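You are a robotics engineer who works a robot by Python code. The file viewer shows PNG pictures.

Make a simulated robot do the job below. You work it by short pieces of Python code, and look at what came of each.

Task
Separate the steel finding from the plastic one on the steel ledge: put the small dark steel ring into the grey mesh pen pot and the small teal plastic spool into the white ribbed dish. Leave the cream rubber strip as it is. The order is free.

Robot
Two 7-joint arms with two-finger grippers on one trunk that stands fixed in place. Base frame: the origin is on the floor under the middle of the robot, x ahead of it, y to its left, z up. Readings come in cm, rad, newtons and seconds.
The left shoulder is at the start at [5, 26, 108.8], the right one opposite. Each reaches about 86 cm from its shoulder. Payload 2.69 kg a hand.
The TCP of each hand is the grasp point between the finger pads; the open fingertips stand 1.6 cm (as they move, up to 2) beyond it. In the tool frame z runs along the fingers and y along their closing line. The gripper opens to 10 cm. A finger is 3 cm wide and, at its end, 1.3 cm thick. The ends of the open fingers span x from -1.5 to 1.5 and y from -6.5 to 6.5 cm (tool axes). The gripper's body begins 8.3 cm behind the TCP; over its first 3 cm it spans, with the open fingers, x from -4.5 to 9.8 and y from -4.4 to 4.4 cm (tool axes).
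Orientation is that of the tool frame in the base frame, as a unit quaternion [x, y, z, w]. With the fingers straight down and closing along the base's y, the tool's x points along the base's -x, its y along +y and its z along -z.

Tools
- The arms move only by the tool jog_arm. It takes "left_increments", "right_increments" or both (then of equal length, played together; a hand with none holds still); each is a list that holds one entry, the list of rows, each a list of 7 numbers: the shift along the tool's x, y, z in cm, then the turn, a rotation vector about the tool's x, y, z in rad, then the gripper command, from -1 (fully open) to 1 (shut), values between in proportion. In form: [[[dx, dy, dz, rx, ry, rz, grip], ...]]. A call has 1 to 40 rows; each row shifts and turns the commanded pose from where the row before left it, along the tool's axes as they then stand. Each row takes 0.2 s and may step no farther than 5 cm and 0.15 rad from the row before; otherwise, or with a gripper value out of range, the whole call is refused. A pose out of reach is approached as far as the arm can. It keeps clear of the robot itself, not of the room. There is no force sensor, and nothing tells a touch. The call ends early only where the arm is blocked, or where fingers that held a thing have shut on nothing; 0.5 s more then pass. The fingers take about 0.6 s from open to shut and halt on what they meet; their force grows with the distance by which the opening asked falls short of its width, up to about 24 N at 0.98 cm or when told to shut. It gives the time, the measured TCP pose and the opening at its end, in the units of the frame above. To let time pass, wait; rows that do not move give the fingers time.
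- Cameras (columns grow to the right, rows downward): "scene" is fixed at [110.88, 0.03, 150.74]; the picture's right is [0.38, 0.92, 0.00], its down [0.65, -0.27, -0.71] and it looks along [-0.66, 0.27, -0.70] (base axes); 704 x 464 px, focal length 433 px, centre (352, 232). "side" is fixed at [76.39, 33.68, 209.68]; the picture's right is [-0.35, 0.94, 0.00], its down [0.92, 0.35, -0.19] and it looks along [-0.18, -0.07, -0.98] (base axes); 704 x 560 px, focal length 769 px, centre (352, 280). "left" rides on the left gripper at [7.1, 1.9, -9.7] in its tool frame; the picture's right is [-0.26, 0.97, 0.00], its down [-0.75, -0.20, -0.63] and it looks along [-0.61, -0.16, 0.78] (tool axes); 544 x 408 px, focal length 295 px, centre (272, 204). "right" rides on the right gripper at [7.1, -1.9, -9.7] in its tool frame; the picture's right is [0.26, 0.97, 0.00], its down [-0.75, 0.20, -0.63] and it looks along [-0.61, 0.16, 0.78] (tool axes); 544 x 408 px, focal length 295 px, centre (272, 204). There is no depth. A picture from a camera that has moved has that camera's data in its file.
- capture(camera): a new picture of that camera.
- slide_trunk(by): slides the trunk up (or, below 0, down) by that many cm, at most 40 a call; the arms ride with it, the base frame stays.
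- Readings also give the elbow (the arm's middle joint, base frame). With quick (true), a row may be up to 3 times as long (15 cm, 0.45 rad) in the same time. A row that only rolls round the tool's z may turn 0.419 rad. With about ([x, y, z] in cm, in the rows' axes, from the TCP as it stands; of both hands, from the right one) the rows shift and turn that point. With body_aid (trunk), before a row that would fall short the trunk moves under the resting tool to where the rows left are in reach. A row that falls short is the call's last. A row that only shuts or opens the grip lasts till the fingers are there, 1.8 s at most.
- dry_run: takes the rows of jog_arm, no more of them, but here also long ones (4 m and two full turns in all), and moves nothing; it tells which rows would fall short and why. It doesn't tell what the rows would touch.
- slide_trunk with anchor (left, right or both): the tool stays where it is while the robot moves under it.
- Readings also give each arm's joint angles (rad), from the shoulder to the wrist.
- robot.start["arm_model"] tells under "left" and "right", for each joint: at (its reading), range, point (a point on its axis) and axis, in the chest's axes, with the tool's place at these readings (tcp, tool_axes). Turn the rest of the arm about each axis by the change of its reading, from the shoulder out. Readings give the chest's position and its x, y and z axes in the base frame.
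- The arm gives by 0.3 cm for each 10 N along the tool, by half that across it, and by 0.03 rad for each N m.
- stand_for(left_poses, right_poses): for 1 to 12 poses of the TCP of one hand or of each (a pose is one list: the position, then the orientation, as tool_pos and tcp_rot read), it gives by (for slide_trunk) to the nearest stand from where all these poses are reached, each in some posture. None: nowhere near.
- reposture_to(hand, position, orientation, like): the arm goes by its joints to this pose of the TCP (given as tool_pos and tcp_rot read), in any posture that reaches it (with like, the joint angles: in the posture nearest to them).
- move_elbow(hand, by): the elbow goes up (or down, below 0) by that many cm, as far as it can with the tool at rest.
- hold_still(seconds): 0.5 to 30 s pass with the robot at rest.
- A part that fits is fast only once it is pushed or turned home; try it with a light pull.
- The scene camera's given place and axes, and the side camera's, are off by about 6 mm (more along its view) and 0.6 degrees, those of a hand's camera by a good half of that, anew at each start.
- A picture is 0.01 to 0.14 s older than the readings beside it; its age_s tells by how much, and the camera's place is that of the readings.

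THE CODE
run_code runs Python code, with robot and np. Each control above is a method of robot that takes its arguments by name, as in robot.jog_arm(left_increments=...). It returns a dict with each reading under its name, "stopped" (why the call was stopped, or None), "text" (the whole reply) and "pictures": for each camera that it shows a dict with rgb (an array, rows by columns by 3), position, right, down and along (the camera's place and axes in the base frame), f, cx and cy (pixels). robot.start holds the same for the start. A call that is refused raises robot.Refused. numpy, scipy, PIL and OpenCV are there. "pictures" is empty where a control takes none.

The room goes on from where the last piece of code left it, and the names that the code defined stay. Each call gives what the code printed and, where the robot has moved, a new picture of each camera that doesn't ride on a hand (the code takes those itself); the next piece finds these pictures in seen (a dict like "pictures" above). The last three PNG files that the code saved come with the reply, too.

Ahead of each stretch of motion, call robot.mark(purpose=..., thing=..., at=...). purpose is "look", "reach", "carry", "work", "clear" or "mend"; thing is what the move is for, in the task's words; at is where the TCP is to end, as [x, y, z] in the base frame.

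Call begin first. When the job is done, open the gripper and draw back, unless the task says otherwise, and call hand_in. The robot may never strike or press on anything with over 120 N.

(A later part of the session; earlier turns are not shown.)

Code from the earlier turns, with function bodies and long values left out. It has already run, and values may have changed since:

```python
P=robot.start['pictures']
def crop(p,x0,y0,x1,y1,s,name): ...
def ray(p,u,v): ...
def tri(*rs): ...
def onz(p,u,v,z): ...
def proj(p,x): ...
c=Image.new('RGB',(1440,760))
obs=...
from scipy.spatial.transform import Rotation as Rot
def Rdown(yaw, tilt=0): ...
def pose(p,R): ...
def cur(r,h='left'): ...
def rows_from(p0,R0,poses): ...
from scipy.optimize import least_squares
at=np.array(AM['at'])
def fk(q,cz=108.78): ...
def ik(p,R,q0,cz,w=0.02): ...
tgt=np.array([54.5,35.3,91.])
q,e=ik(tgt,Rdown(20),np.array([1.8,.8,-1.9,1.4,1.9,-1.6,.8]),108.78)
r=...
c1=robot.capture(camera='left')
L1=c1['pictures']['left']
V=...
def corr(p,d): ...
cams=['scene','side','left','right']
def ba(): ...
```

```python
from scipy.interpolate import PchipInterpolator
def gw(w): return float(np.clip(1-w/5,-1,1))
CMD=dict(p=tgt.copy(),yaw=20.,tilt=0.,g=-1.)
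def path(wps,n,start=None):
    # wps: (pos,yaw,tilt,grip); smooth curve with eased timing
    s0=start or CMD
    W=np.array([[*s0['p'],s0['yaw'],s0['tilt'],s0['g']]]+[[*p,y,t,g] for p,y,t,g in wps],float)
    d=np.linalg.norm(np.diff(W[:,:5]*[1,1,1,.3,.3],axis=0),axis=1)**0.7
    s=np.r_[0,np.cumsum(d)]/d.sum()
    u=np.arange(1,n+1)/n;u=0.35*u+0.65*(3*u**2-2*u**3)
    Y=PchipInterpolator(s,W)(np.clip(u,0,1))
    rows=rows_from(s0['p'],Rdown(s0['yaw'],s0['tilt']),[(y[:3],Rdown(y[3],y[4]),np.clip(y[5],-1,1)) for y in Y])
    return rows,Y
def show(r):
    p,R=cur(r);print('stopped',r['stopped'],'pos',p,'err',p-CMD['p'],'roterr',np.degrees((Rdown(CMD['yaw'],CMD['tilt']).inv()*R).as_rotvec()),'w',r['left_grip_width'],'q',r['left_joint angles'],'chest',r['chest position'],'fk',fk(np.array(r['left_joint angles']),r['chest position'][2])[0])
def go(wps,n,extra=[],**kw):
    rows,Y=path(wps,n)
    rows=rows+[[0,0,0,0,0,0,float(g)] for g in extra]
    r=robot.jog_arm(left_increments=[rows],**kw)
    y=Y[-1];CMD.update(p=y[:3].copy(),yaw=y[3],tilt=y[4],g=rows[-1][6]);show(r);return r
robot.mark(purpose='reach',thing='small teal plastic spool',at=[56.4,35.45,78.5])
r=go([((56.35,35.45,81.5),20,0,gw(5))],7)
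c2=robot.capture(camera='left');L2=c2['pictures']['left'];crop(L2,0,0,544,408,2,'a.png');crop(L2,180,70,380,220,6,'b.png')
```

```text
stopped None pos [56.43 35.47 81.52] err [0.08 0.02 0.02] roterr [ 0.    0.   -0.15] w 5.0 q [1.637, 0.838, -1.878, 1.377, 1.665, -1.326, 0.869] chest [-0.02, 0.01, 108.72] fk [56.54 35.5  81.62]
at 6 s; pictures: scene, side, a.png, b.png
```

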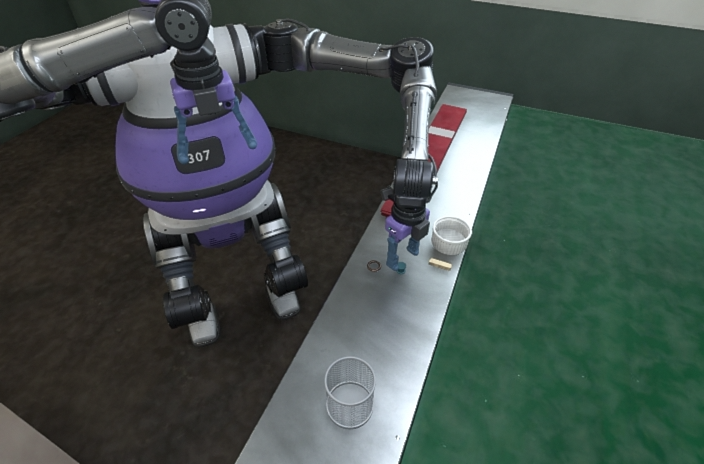

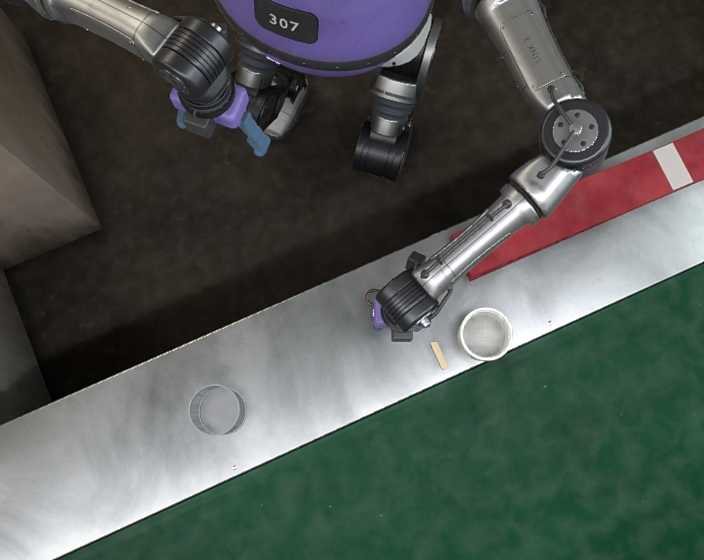

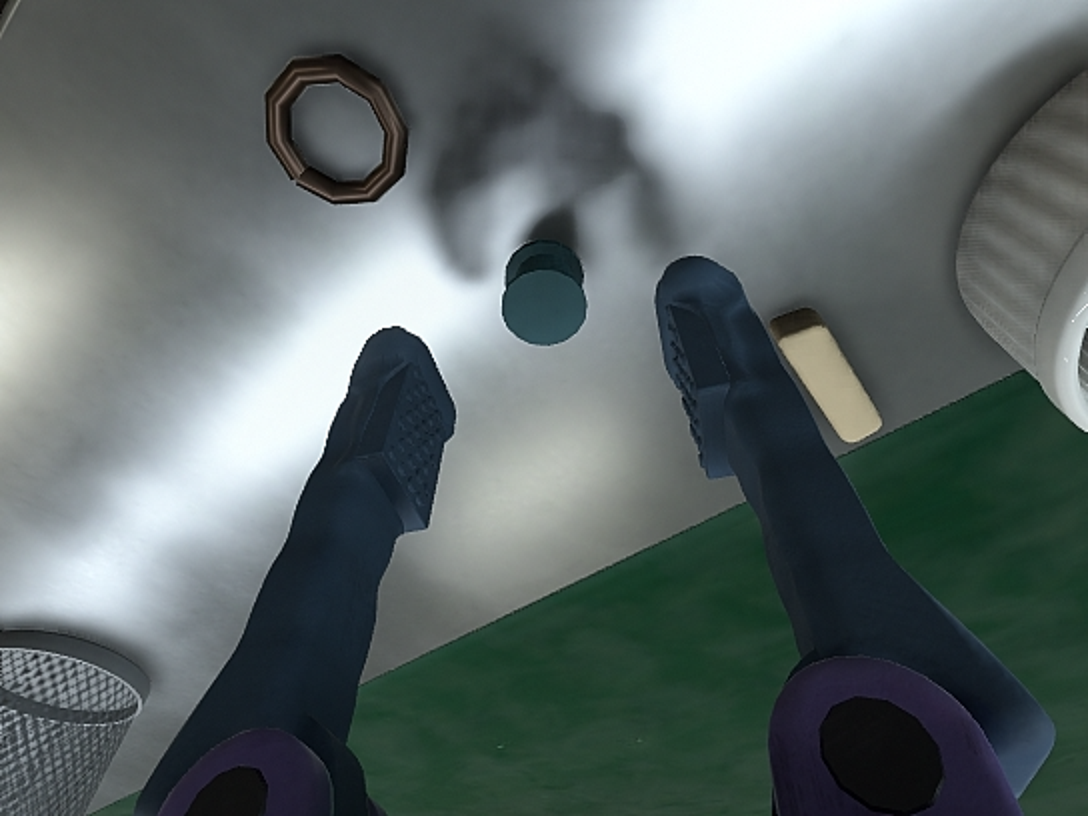

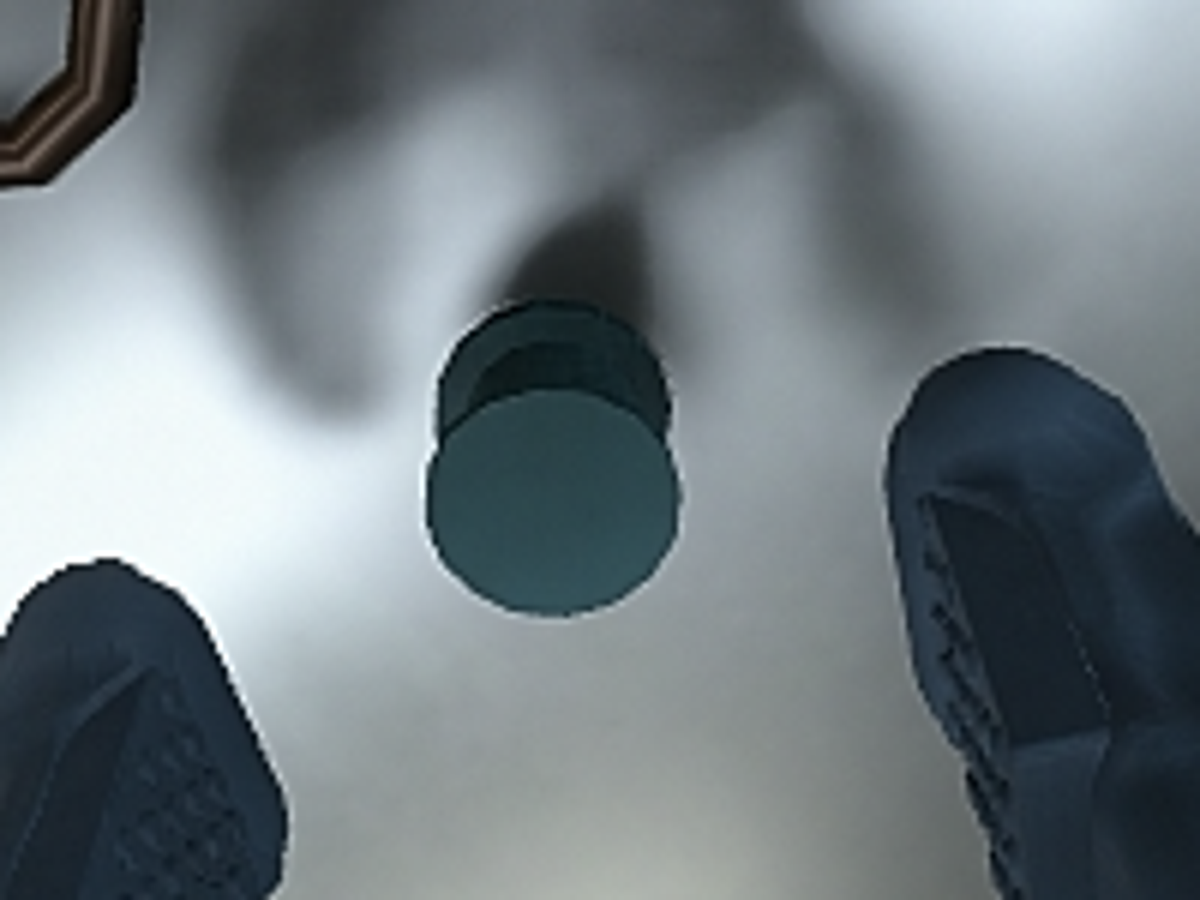

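```python
V['L2']=(L2,'left');obs['ring']['L2']=(337/2,130/2);obs['spooltop']['L2']=(180+553/6,70+505/6)
D,X=ba()
C2=corr(L2,D['left']);C1=corr(L1,D['left'])
zt=X['spooltop'][2]
print('spool d',np.linalg.norm(onz(C2,180+426/6,70+500/6,zt)-onz(C2,180+681/6,70+500/6,zt)),np.linalg.norm(onz(C1,175+672/8,20+765/8,zt)-onz(C1,175+887/8,20+765/8,zt)))
print('top near edge',onz(C2,180+553/6,70+389/6,zt))
for z in (75.6,75.8,76,76.2): print(z,onz(C2,180+553/6,70+299/6,z))
# finger pivots in tool frame
p,R=cur(c2)
def tool_x(C,u,v,xv,p,R):
    o,d=ray(C,u,v);o=R.inv().apply(o-p);d=R.inv().apply(d);return o+d*(xv-o[0])/d[0]
for C in (L2,C2):
  for xv in (.9,1.1): print(tool_x(C,389/2,363/2,xv,p,R),tool_x(C,695/2,294/2,xv,p,R))
zr=X['ring'][2]
vs=[(295,58),(340,54),(381,81),(408,130),(404,174),(376,201),(334,203),(295,180),(268,138),(266,91)]
vv=np.array([onz(C2,u/2,v/2,zr) for u,v in vs]);c=vv.mean(0);print(c,np.linalg.norm(vv-c,axis=1),np.degrees(np.arctan2(*(vv-c)[:,1::-1].T)))
print('inner',[np.linalg.norm(onz(C2,u/2,v/2,zr)-c) for u,v in [(339,81),(385,134),(337,181),(291,133)]])
```

```text
cost 15.508659528052698 40
scene [ 0.27 -0.24  0.12] [ 0.16  0.33 -0.08]
side [ 0.2  -0.01 -0.02] [ 0.06  0.38 -0.03]
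left [-0.09 -0.21 -0.1 ] [-0.17  0.18 -0.07]
right [-0.03  0.18  0.17] [-0.12 -0.08  0.22]
ring [53.09 30.29 76.35] [0.17 0.15 0.26]
spooltop [56.47 35.45 77.85] [0.17 0.15 0.26]
dishrim [52.94 50.32 80.3 ] [0.2  0.18 0.32]
potrim [80.66 12.94 85.59] [0.22 0.17 0.26]
potbot [80.63 12.92 76.51] [0.23 0.18 0.32]
strip [58.7  44.28 77.15] [0.18 0.17 0.29]
spool d 2.1619551353570294 2.15068130260199
top near edge [55.45 35.36 77.85]
75.6 [55.64 35.39 75.6 ]
75.8 [55.56 35.38 75.8 ]
76 [55.47 35.37 76.  ]
76.2 [55.39 35.36 76.2 ]
Traceback (most recent call last):
  File "code10", line 10, in <module>
    p,R=cur(c2)
        ~~~^^^^
  File "code4", line 6, in cur
    def cur(r,h='left'): return np.array(r[h+'_tool_pos'],float),Rot.from_quat(r[h+'_tcp_rot'])
                                         ~^^^^^^^^^^^^^^^
KeyError: 'left_tool_pos'
at 6 s; pictures: none, as the robot has not moved
```

```python
p,R=cur(r)
def tool_x(C,u,v,xv,p,R):
    o,d=ray(C,u,v);o=R.inv().apply(o-p);d=R.inv().apply(d);return o+d*(xv-o[0])/d[0]
for C in (L2,C2):
  for xv in (.9,1.1): print(tool_x(C,389/2,363/2,xv,p,R),tool_x(C,695/2,294/2,xv,p,R))
zr=X['ring'][2]
vs=[(295,58),(340,54),(381,81),(408,130),(404,174),(376,201),(334,203),(295,180),(268,138),(266,91)]
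vv=np.array([onz(C2,u/2,v/2,zr) for u,v in vs]);c=vv.mean(0);print(c,np.linalg.norm(vv-c,axis=1),np.degrees(np.arctan2(*(vv-c)[:,1::-1].T)))
print('inner',[np.linalg.norm(onz(C2,u/2,v/2,zr)-c) for u,v in [(339,81),(385,134),(337,181),(291,133)]])
Cs=corr(P['side'],D['side'])
for z in (76.3,76.8): print('dish floor',onz(Cs,350+938/7,270+460/7,z), 292/7/769*135)
crop(L1,395,10,544,170,6,'a.png')
for z in (76.3,76.6,77):
    print(z,[np.linalg.norm((onz(C1,u/2,v/2,z)-X['dishrim'])[:2]).round(2) for u,v in [(1040,110),(1025,175),(985,222),(940,250),(900,261)]])
```

```text
[ 0.9  -3.17  0.77] [0.9  3.3  0.65]
[ 1.1  -3.01  0.42] [1.1  3.25 0.31]
[ 0.9  -3.33  1.13] [0.9  3.35 1.04]
[ 1.1  -3.17  0.79] [1.1 3.3 0.7]
[53.18 30.3  76.35] [1.65 1.67 1.64 1.67 1.69 1.69 1.68 1.65 1.65 1.66] [-154.36  170.75  137.35   98.06   62.38   26.67  -10.12  -45.16  -81.83 -117.7 ]
inner [np.float64(1.1352970106089177), np.float64(1.1135524112125956), np.float64(1.1076128593397072), np.float64(1.0767765333224626)]
dish floor [52.64 50.52 76.3 ] 7.323054059074866
dish floor [52.73 50.46 76.8 ] 7.323054059074866
76.3 [np.float64(4.01), np.float64(4.19), np.float64(4.21), np.float64(4.2), np.float64(4.19)]
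76.6 [np.float64(3.84), np.float64(3.94), np.float64(3.96), np.float64(3.98), np.float64(4.03)]
77 [np.float64(3.63), np.float64(3.62), np.float64(3.61), np.float64(3.69), np.float64(3.82)]
at 6 s; pictures: a.png
```

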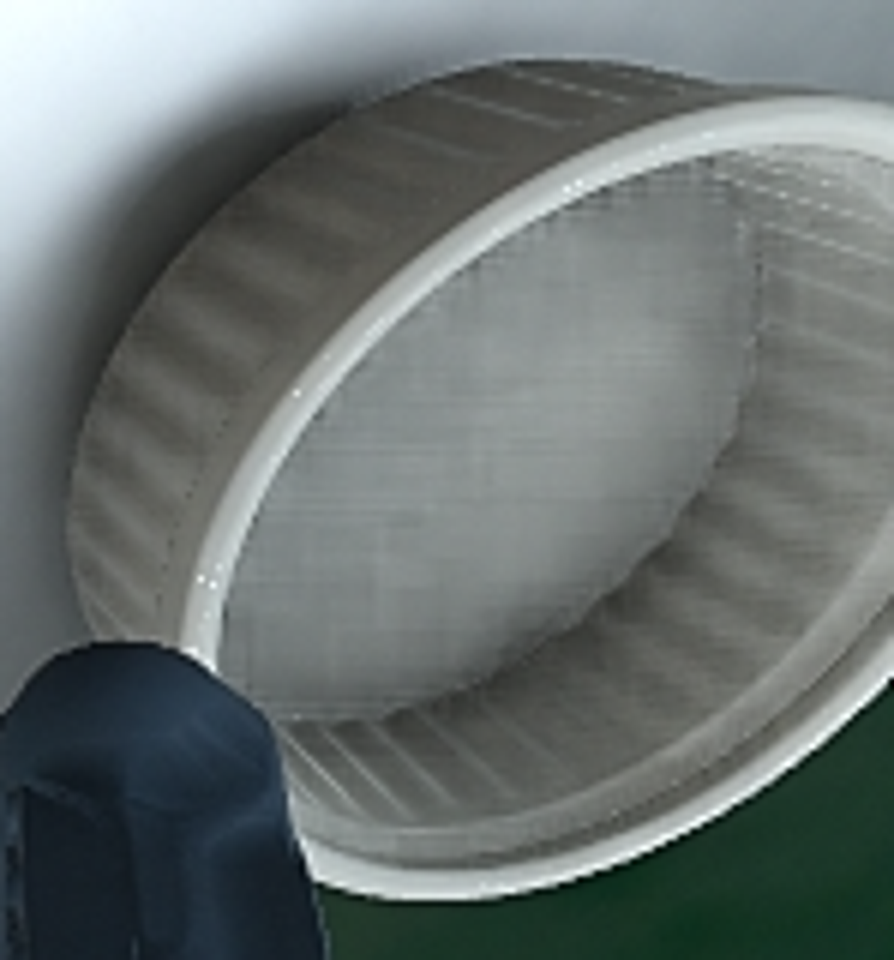

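```python
robot.mark(purpose='reach',thing='small teal plastic spool',at=[56.42,35.45,78.35])
r=go([((56.42,35.45,78.35),20,0,gw(4))],4,extra=[gw(3),1])
c3=robot.capture(camera='left');L3=c3['pictures']['left'];crop(L3,0,0,544,408,2,'a.png');crop(L3,180,90,380,240,6,'b.png')
```

```text
stopped None pos [56.35 35.57 78.16] err [-0.07  0.12 -0.19] roterr [ 0.    0.   -0.15] w 1.68 q [1.574, 0.826, -1.88, 1.353, 1.641, -1.272, 0.866] chest [-0.01, 0.01, 108.72] fk [56.45 35.57 78.4 ]
at 8 s; pictures: scene, side, a.png, b.png
```

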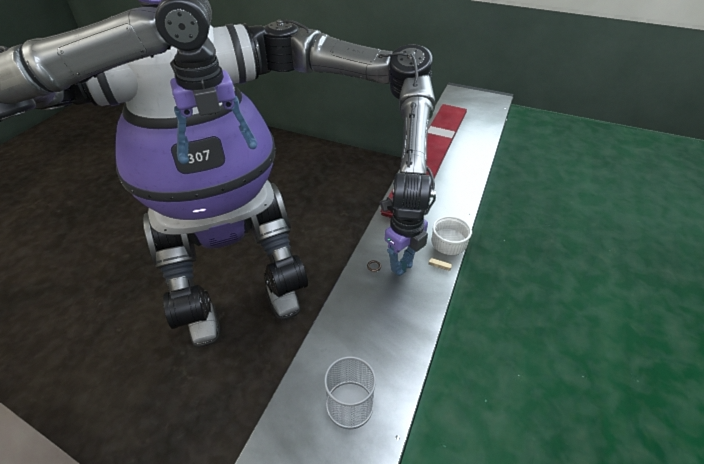

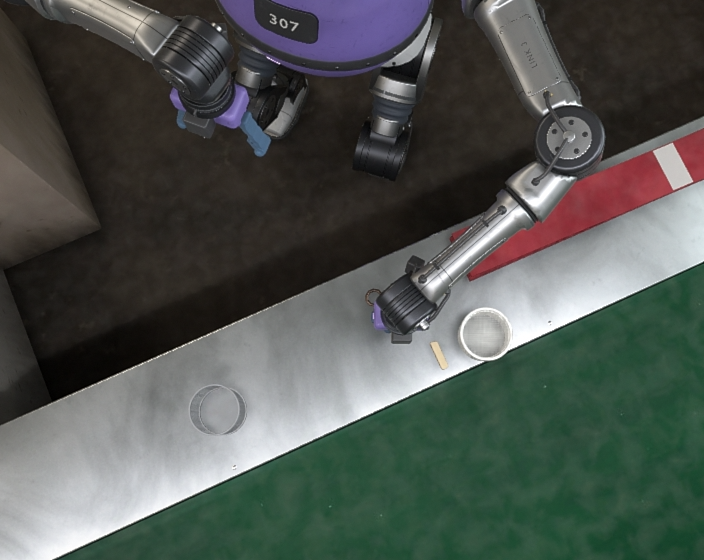

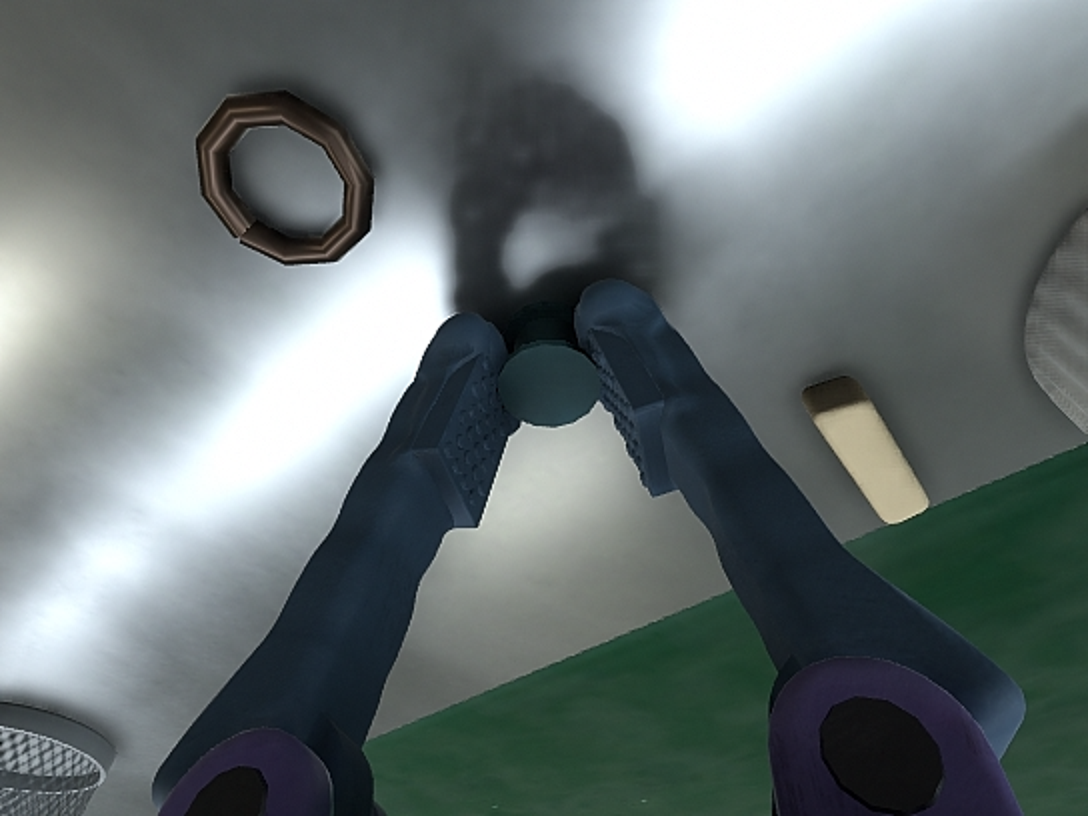

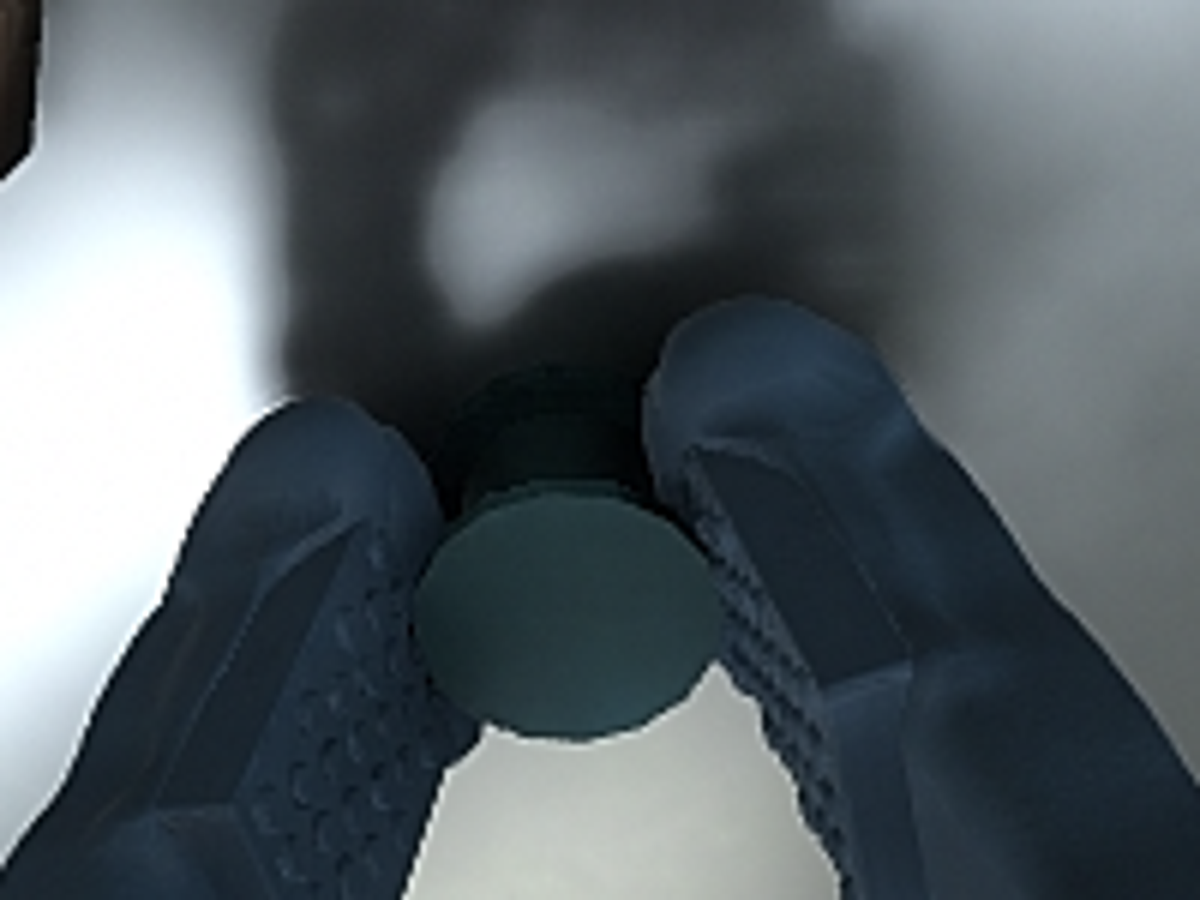

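```python
robot.mark(purpose='carry',thing='small teal plastic spool',at=[52.9,50.35,79.4])
r=go([((56.3,36,83),20,0,1),((54.6,43,86),23,0,1),((53.0,49.6,85),25,0,1),((52.9,50.35,83.2),25,0,1)],13)
L4=robot.capture(camera='left')['pictures']['left'];crop(L4,0,0,544,408,2,'a.png')
s=robot.capture(camera='scene')['pictures']['scene'];crop(s,400,170,510,280,8,'b.png')
```

```text
stopped None pos [52.93 50.22 83.19] err [ 0.03 -0.13 -0.01] roterr [-0.17 -0.27  0.18] w 1.68 q [1.696, 1.093, -1.906, 1.312, 1.682, -1.368, 0.632] chest [-0.0, -0.06, 108.4] fk [53.09 50.25 83.19]
at 11 s; pictures: scene, side, a.png, b.png
```

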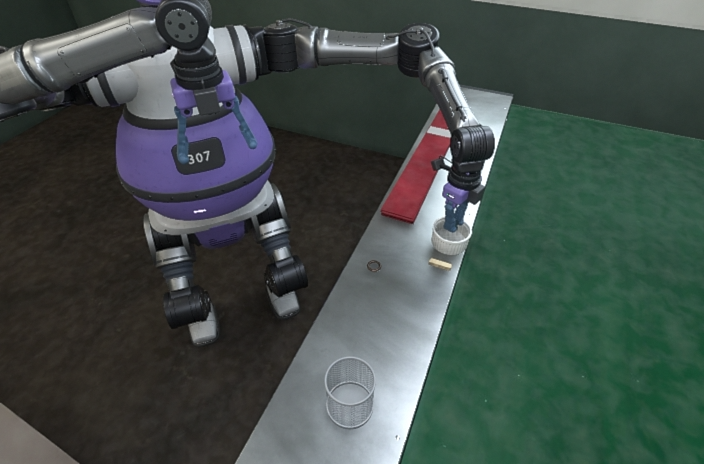

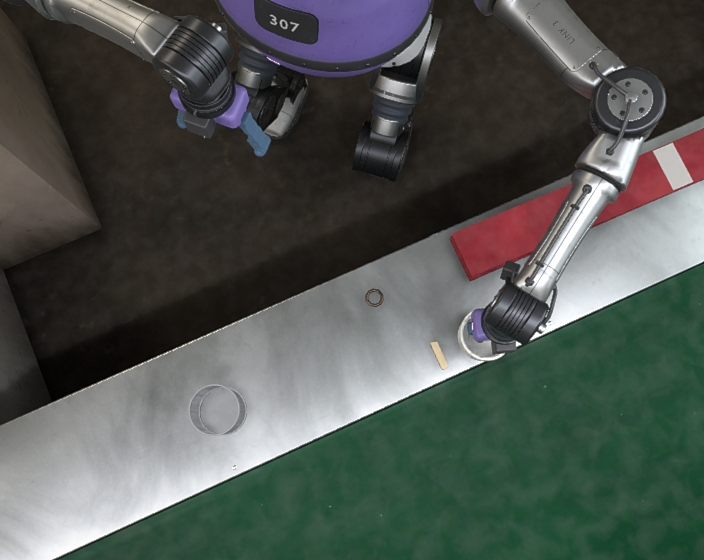

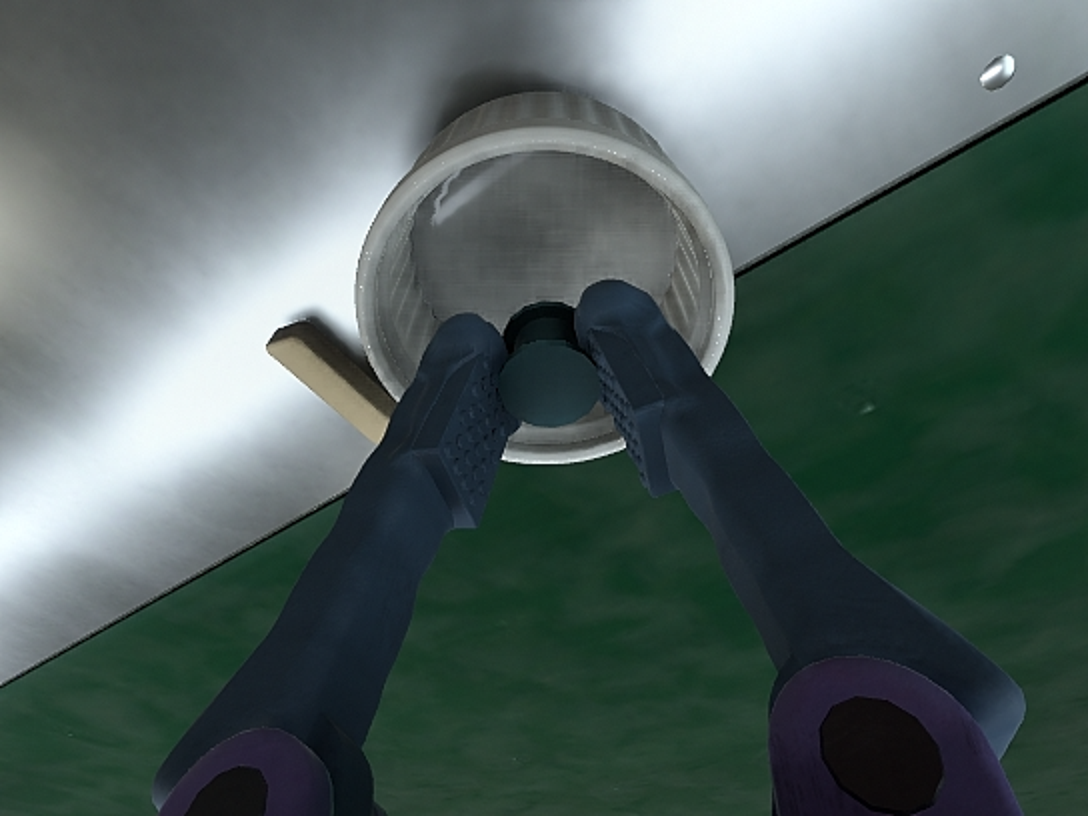

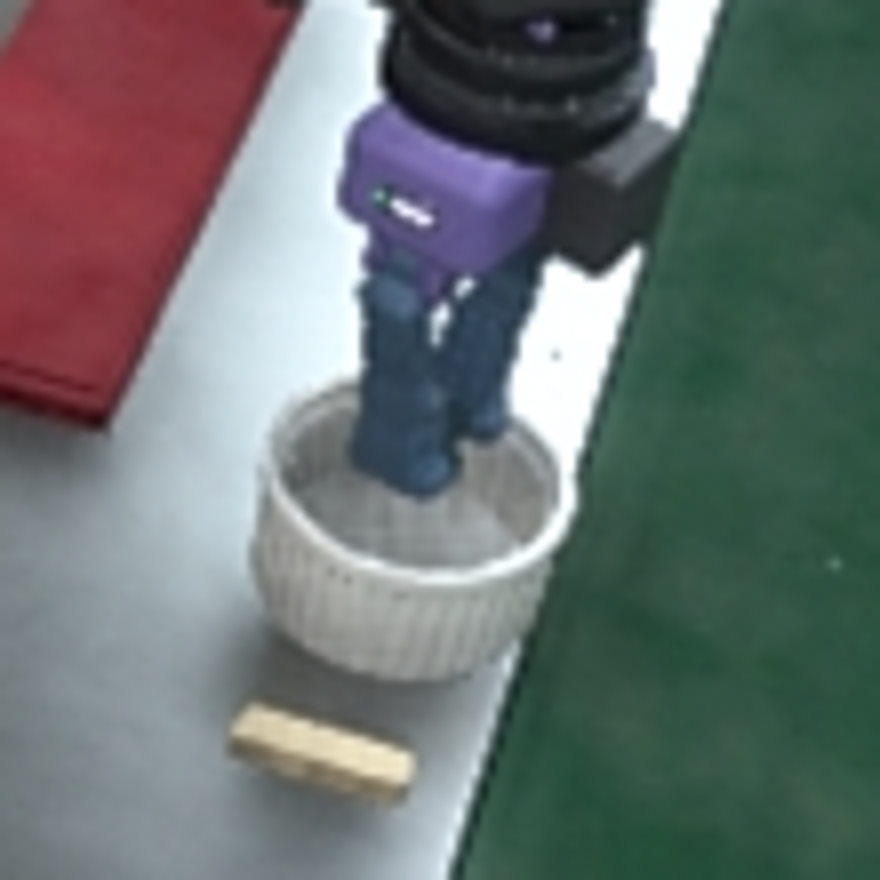

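```python
C4=corr(L4,D['left'])
def circ(pp):
    pp=np.array(pp)[:,:2];s=least_squares(lambda x:np.linalg.norm(pp-x[:2],axis=1)-x[2],np.r_[pp.mean(0),3]);return s.x,s.fun
print(circ([onz(C4,u/2,v/2,80.2) for u,v in [(356,298),(735,292),(545,127),(545,464),(383,390),(712,376)]]))
for z in (76.4,76.7,77,77.3):
    print(z,circ([onz(C4,u/2,v/2,z) for u,v in [(411,240),(418,280),(435,318),(677,240),(672,275),(662,298)]]+[onz(C1,395+u/6,10+v/6,z) for u,v in [(760,260),(740,425),(670,535),(575,622),(465,688),(380,720)]]))
```

```text
(array([53.21, 50.38,  4.65]), array([-0.07, -0.01,  0.04,  0.  ,  0.05, -0.01]))
76.4 (array([53.14, 50.44,  3.99]), array([-0.01, -0.04,  0.05, -0.14, -0.16, -0.18,  0.09,  0.2 ,  0.16,  0.04, -0.02,  0.01]))
76.7 (array([53.05, 50.38,  3.88]), array([ 0.  , -0.05,  0.03, -0.06, -0.08, -0.11,  0.04,  0.12,  0.08, -0.01, -0.02,  0.04]))
77 (array([52.96, 50.33,  3.77]), array([ 0.01, -0.05,  0.02,  0.03, -0.01, -0.05, -0.01,  0.04,  0.01, -0.05, -0.03,  0.07]))
77.3 (array([52.87, 50.27,  3.65]), array([ 0.02, -0.05,  0.01,  0.12,  0.07,  0.02, -0.06, -0.04, -0.06, -0.1 , -0.03,  0.11]))
at 11 s; pictures: none, as the robot has not moved
```

```python
robot.mark(purpose='carry',thing='small teal plastic spool',at=[53.0,50.38,79.25])
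r=go([((53.0,50.38,79.25),25,0,1)],5)
robot.mark(purpose='clear',thing='small teal plastic spool',at=[53.0,50.38,79.25])
r=robot.jog_arm(left_increments=[[[0,0,0,0,0,0,gw(2.9)]]]);CMD['g']=gw(2.9);show(r)
L5=robot.capture(camera='left')['pictures']['left'];crop(L5,0,0,544,408,2,'a.png')
```

```text
stopped None pos [53.03 50.55 79.24] err [ 0.03  0.17 -0.01] roterr [-0.17 -0.27  0.18] w 1.68 q [1.611, 1.075, -1.906, 1.278, 1.674, -1.288, 0.62] chest [-0.0, -0.07, 108.4] fk [53.13 50.49 79.27]
stopped None pos [53.03 50.54 79.25] err [0.03 0.16 0.  ] roterr [-0.17 -0.27  0.18] w 2.97 q [1.611, 1.075, -1.906, 1.278, 1.674, -1.288, 0.62] chest [-0.0, -0.07, 108.4] fk [53.13 50.49 79.27]
at 13 s; pictures: scene, side, a.png
```

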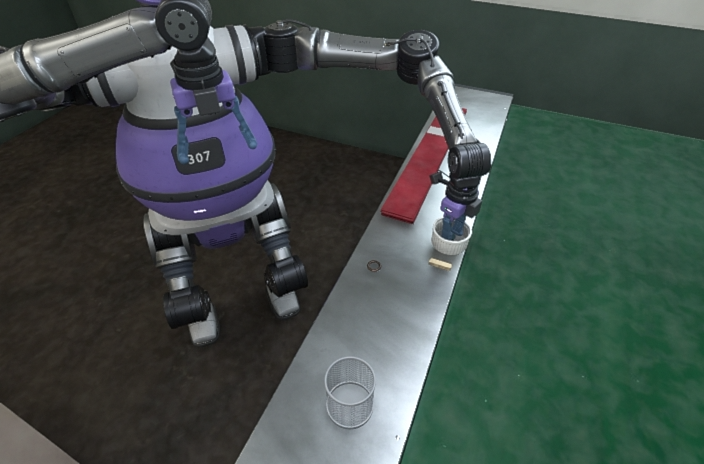

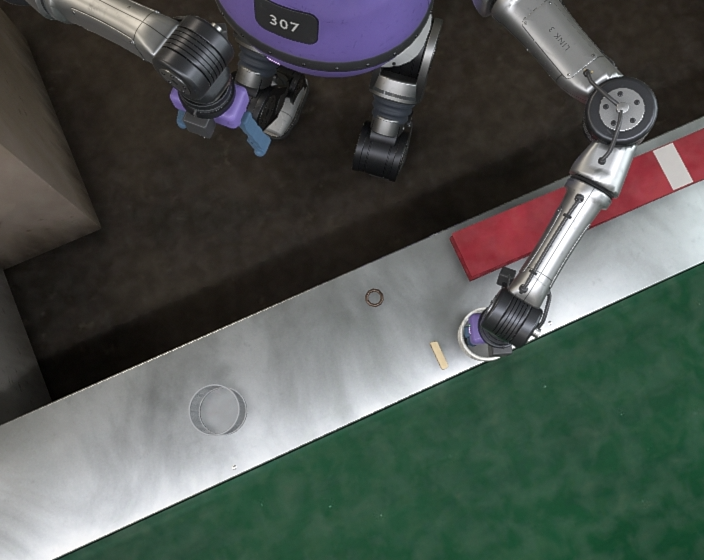

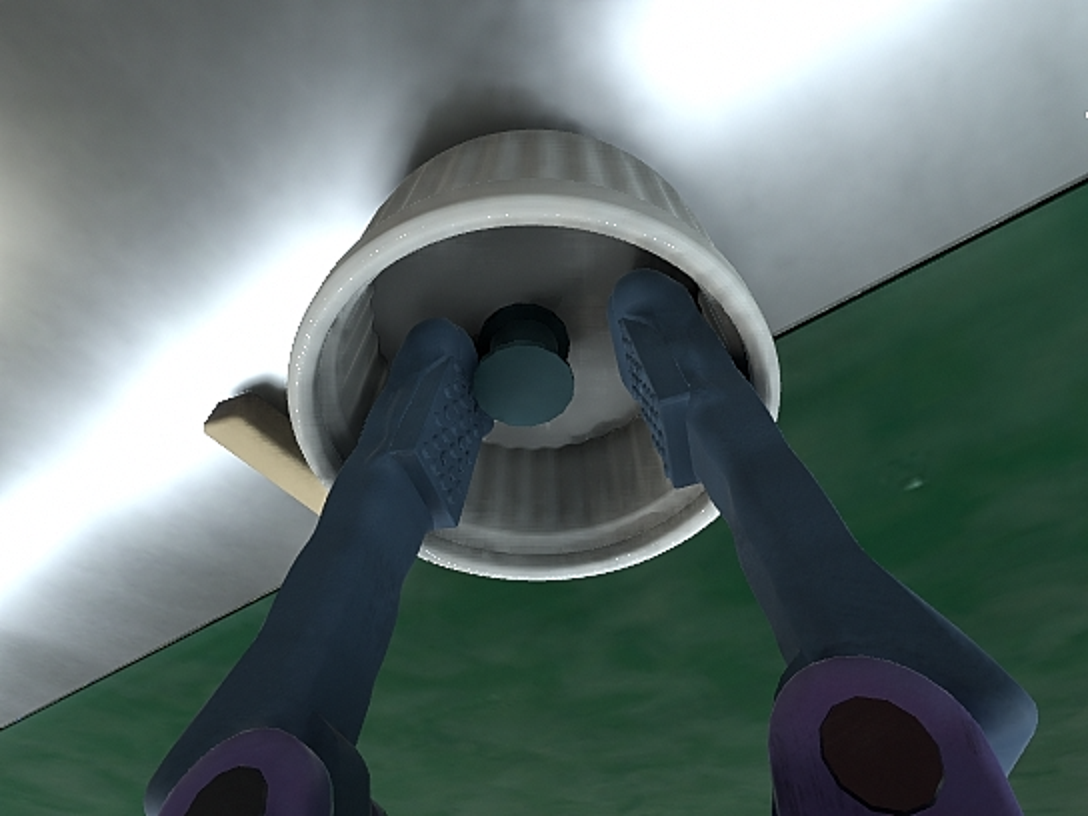

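```python
robot.mark(purpose='reach',thing='small dark steel ring',at=[53.15,30.3,78.0])
r=go([((53.05,50.15,83.6),24,0,gw(3.0)),((53.1,41,86),8,0,gw(5)),((53.15,31.5,83.5),-8,0,gw(5)),((53.15,30.3,80.2),-10,0,gw(5))],15)
L6=robot.capture(camera='left')['pictures']['left'];crop(L6,0,0,544,408,2,'a.png');crop(L6,170,80,380,240,6,'b.png')
s=robot.capture(camera='scene')['pictures']['scene'];crop(s,340,195,490,295,8,'c.png')
```

```text
stopped None pos [53.11 30.42 80.15] err [-0.04  0.12 -0.05] roterr [-0.09  0.24 -0.02] w 4.86 q [1.616, 0.836, -1.874, 1.56, 1.606, -1.302, 0.541] chest [0.03, 0.05, 108.58] fk [53.21 30.45 80.1 ]
at 16 s; pictures: scene, side, a.png, b.png, c.png
```

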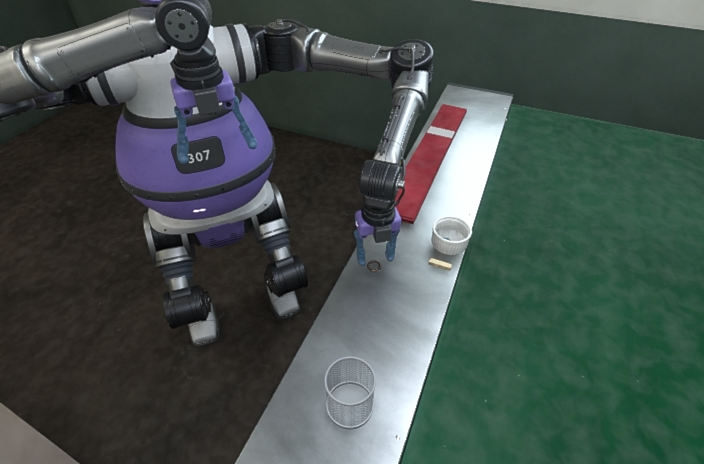

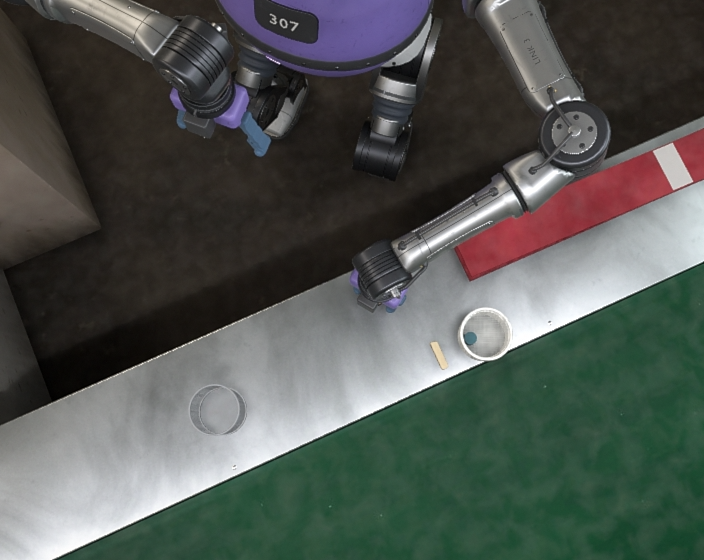

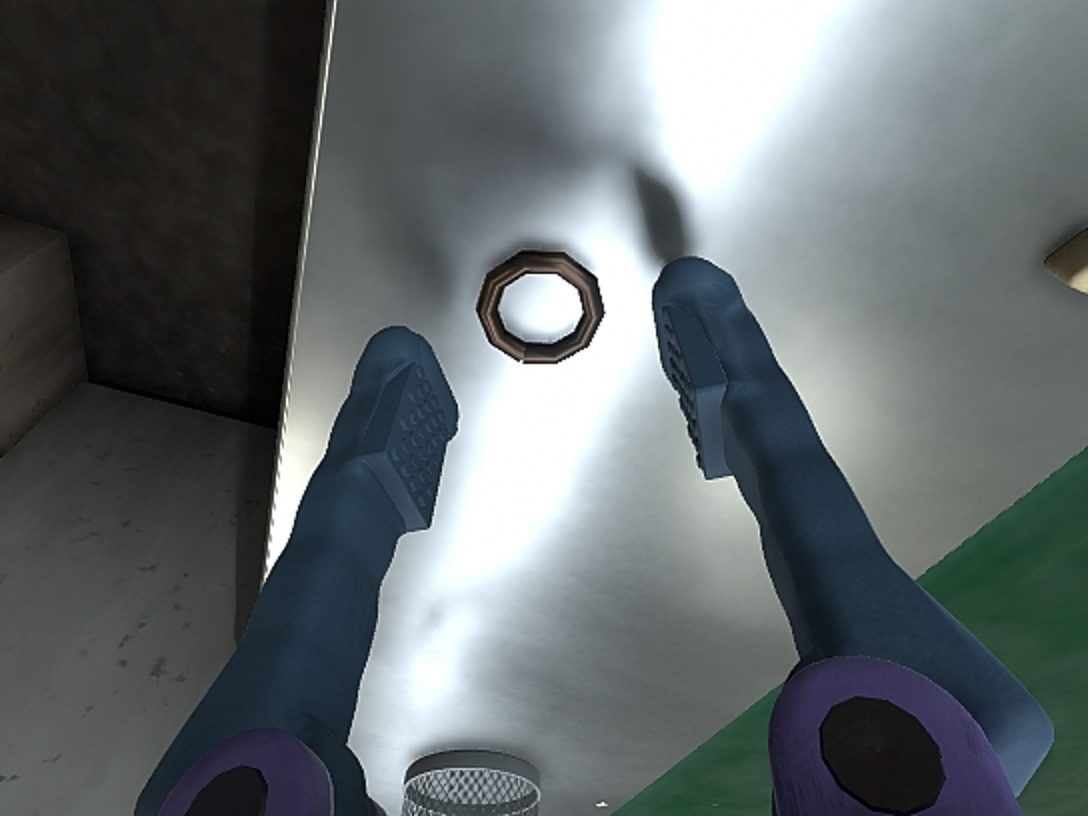

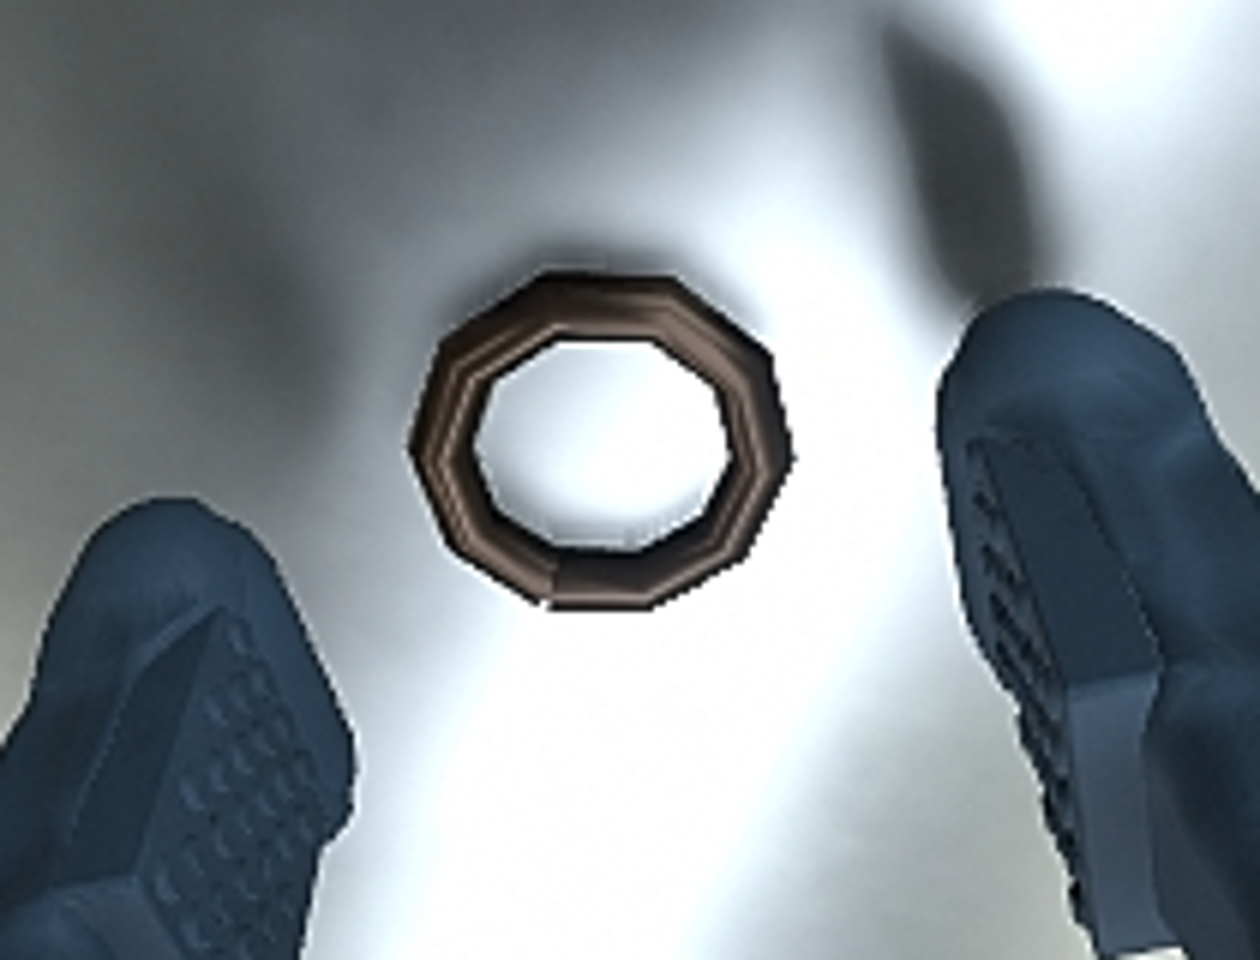

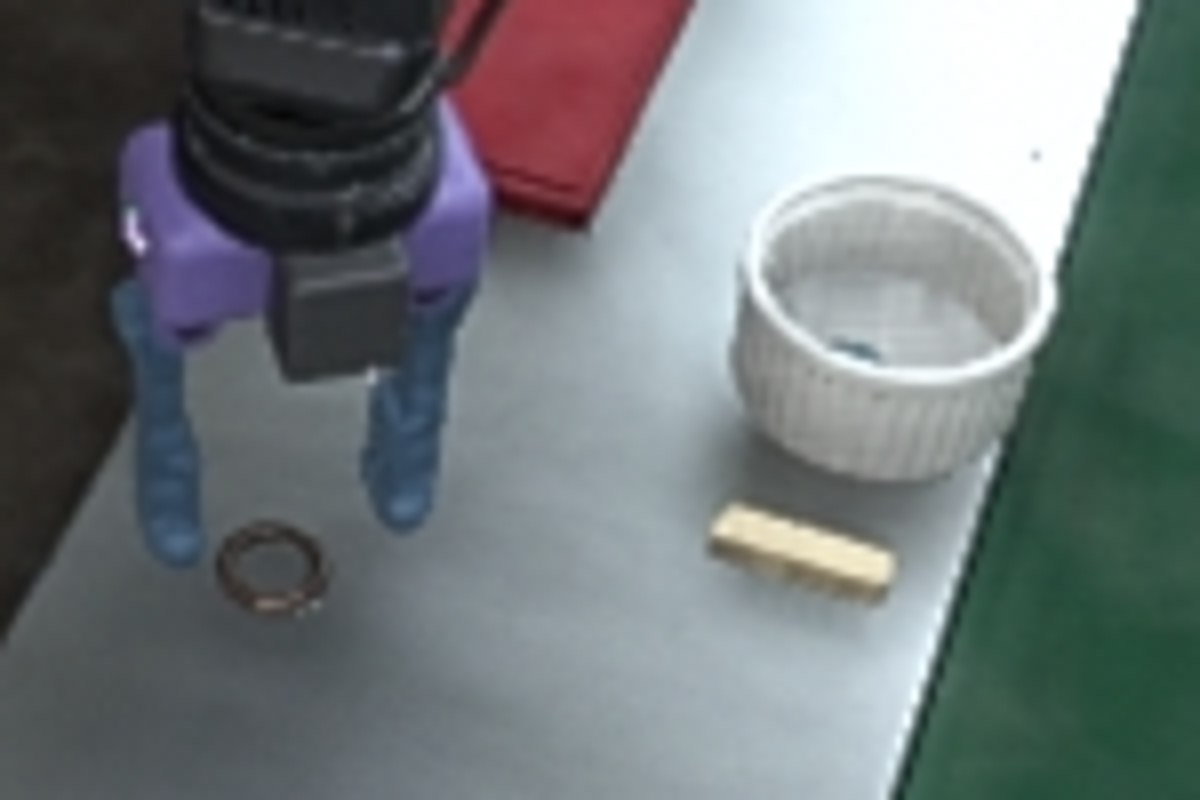

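```python
V['L3']=(L3,'left');V['L6']=(L6,'left')
v2=[(u/2,v/2) for u,v in vs]
v1=[(175+u/8,20+v/8) for u,v in [(180,135),(294,124),(396,195),(446,313),(432,425),(353,493),(245,493),(153,435),(96,333),(103,218)]]
v3=[(u/2,v/2) for u,v in [(226,97),(285,90),(339,122),(373,178),(371,228),(338,261),(285,264),(239,238),(202,193),(196,138)]]
v6=[(170+u/6,80+v/6) for u,v in [(543,269),(675,276),(770,351),(794,458),(750,558),(653,610),(545,608),(448,550),(407,450),(439,343)]]
v6=v6[-3:]+v6[:-3]
v6=v6[1:]+v6[:1]
for C,v in ((L1,v1),(L2,v2),(L3,v3),(L6,v6)):
    C=corr(C,D['left']);vv=np.array([onz(C,*uv,76.35) for uv in v]);c=vv.mean(0);print(c,np.linalg.norm(vv-c,axis=1).mean(),np.degrees(np.arctan2(*(vv-c)[:,1::-1].T)),C['position'][2])
for k,v in (('L1',v1),('L2',v2),('L3',v3),('L6',v6)):
    C=V[k][0];obs['ring'][k]=tuple(proj(C,np.mean([onz(C,*uv,76.35) for uv in v],0)))
V['L4']=(L4,'left');V['L5']=(L5,'left')
cc,_=circ([onz(L4,u/2,v/2,80.3) for u,v in [(362,298),(728,292),(545,136),(545,459),(389,386),(706,372)]]);obs['dishrim']['L4']=tuple(proj(L4,[cc[0],cc[1],80.3]));print(cc)
cc,_=circ([onz(L5,u/2,v/2,80.3) for u,v in [(296,390),(770,385),(535,207),(535,574),(322,478),(700,521),(380,250),(690,250)]]);obs['dishrim']['L5']=tuple(proj(L5,[cc[0],cc[1],80.3]));print(cc)
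D,X=ba()
p,R=cur(r);C6=corr(L6,D['left'])
print(R.inv().apply(X['ring']-p),R.inv().apply(onz(C6,*obs['ring']['L6'],X['ring'][2])-p))
for xv in (.9,): print(tool_x(C6,391/2,362/2,xv,p,R),tool_x(C6,693/2,294/2,xv,p,R))
```

```text
[53.17 30.29 76.35] 1.679000227795526 [-153.38  170.39  134.68   97.63   62.37   26.3   -11.19  -46.08  -81.11 -116.32] 100.60406000321198
[53.17 30.3  76.35] 1.6645762692321313 [-154.36  170.75  137.35   98.06   62.38   26.67  -10.12  -45.16  -81.83 -117.7 ] 91.10387180394615
[53.14 30.35 76.35] 1.6790604286741484 [-151.94  170.68  137.02   99.77   65.09   27.66  -11.14  -44.55  -79.55 -115.6 ] 87.83388730275234
[53.22 30.27 76.35] 1.7036187376477199 [-116.04 -152.5   170.8   135.25   99.96   63.67   26.28   -9.12  -43.1   -79.52] 89.77415904543123
[53.31 50.44  4.44]
[53.47 50.4   4.53]
cost 20.590246842337407 48
scene [ 0.2  -0.24  0.07] [ 0.14  0.33 -0.09]
side [ 0.18 -0.02 -0.03] [ 0.05  0.35 -0.02]
left [-0.18 -0.24 -0.16] [-0.24  0.2  -0.04]
right [-0.08  0.18  0.16] [-0.13 -0.12  0.19]
ring [53.13 30.21 76.33] [0.1  0.1  0.24]
spooltop [56.48 35.37 77.81] [0.11 0.09 0.24]
dishrim [53.01 50.21 80.49] [0.14 0.1  0.25]
potrim [80.68 12.85 85.62] [0.18 0.15 0.25]
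potbot [80.65 12.83 76.53] [0.19 0.16 0.3 ]
strip [58.72 44.22 77.13] [0.13 0.12 0.28]
[-0.08 -0.2   3.82] [-0.11 -0.21  3.82]
[ 0.9  -3.43  1.32] [0.9  3.32 1.28]
at 16 s; pictures: none, as the robot has not moved
```

```python
robot.mark(purpose='reach',thing='small dark steel ring',at=[53.15,30.15,77.85])
r=go([((53.15,30.15,77.85),-10,0,gw(4.1))],5)
L7=robot.capture(camera='left')['pictures']['left'];crop(L7,170,80,380,240,6,'b.png')
s=robot.capture(camera='scene')['pictures']['scene'];crop(s,340,225,410,290,14,'c.png')
```

```text
stopped None pos [53.24 29.98 77.99] err [ 0.09 -0.17  0.14] roterr [-0.1   0.12 -0.02] w 3.83 q [1.573, 0.819, -1.878, 1.545, 1.58, -1.264, 0.55] chest [0.0, 0.03, 108.58] fk [53.2  30.03 77.92]
at 18 s; pictures: scene, side, b.png, c.png
```

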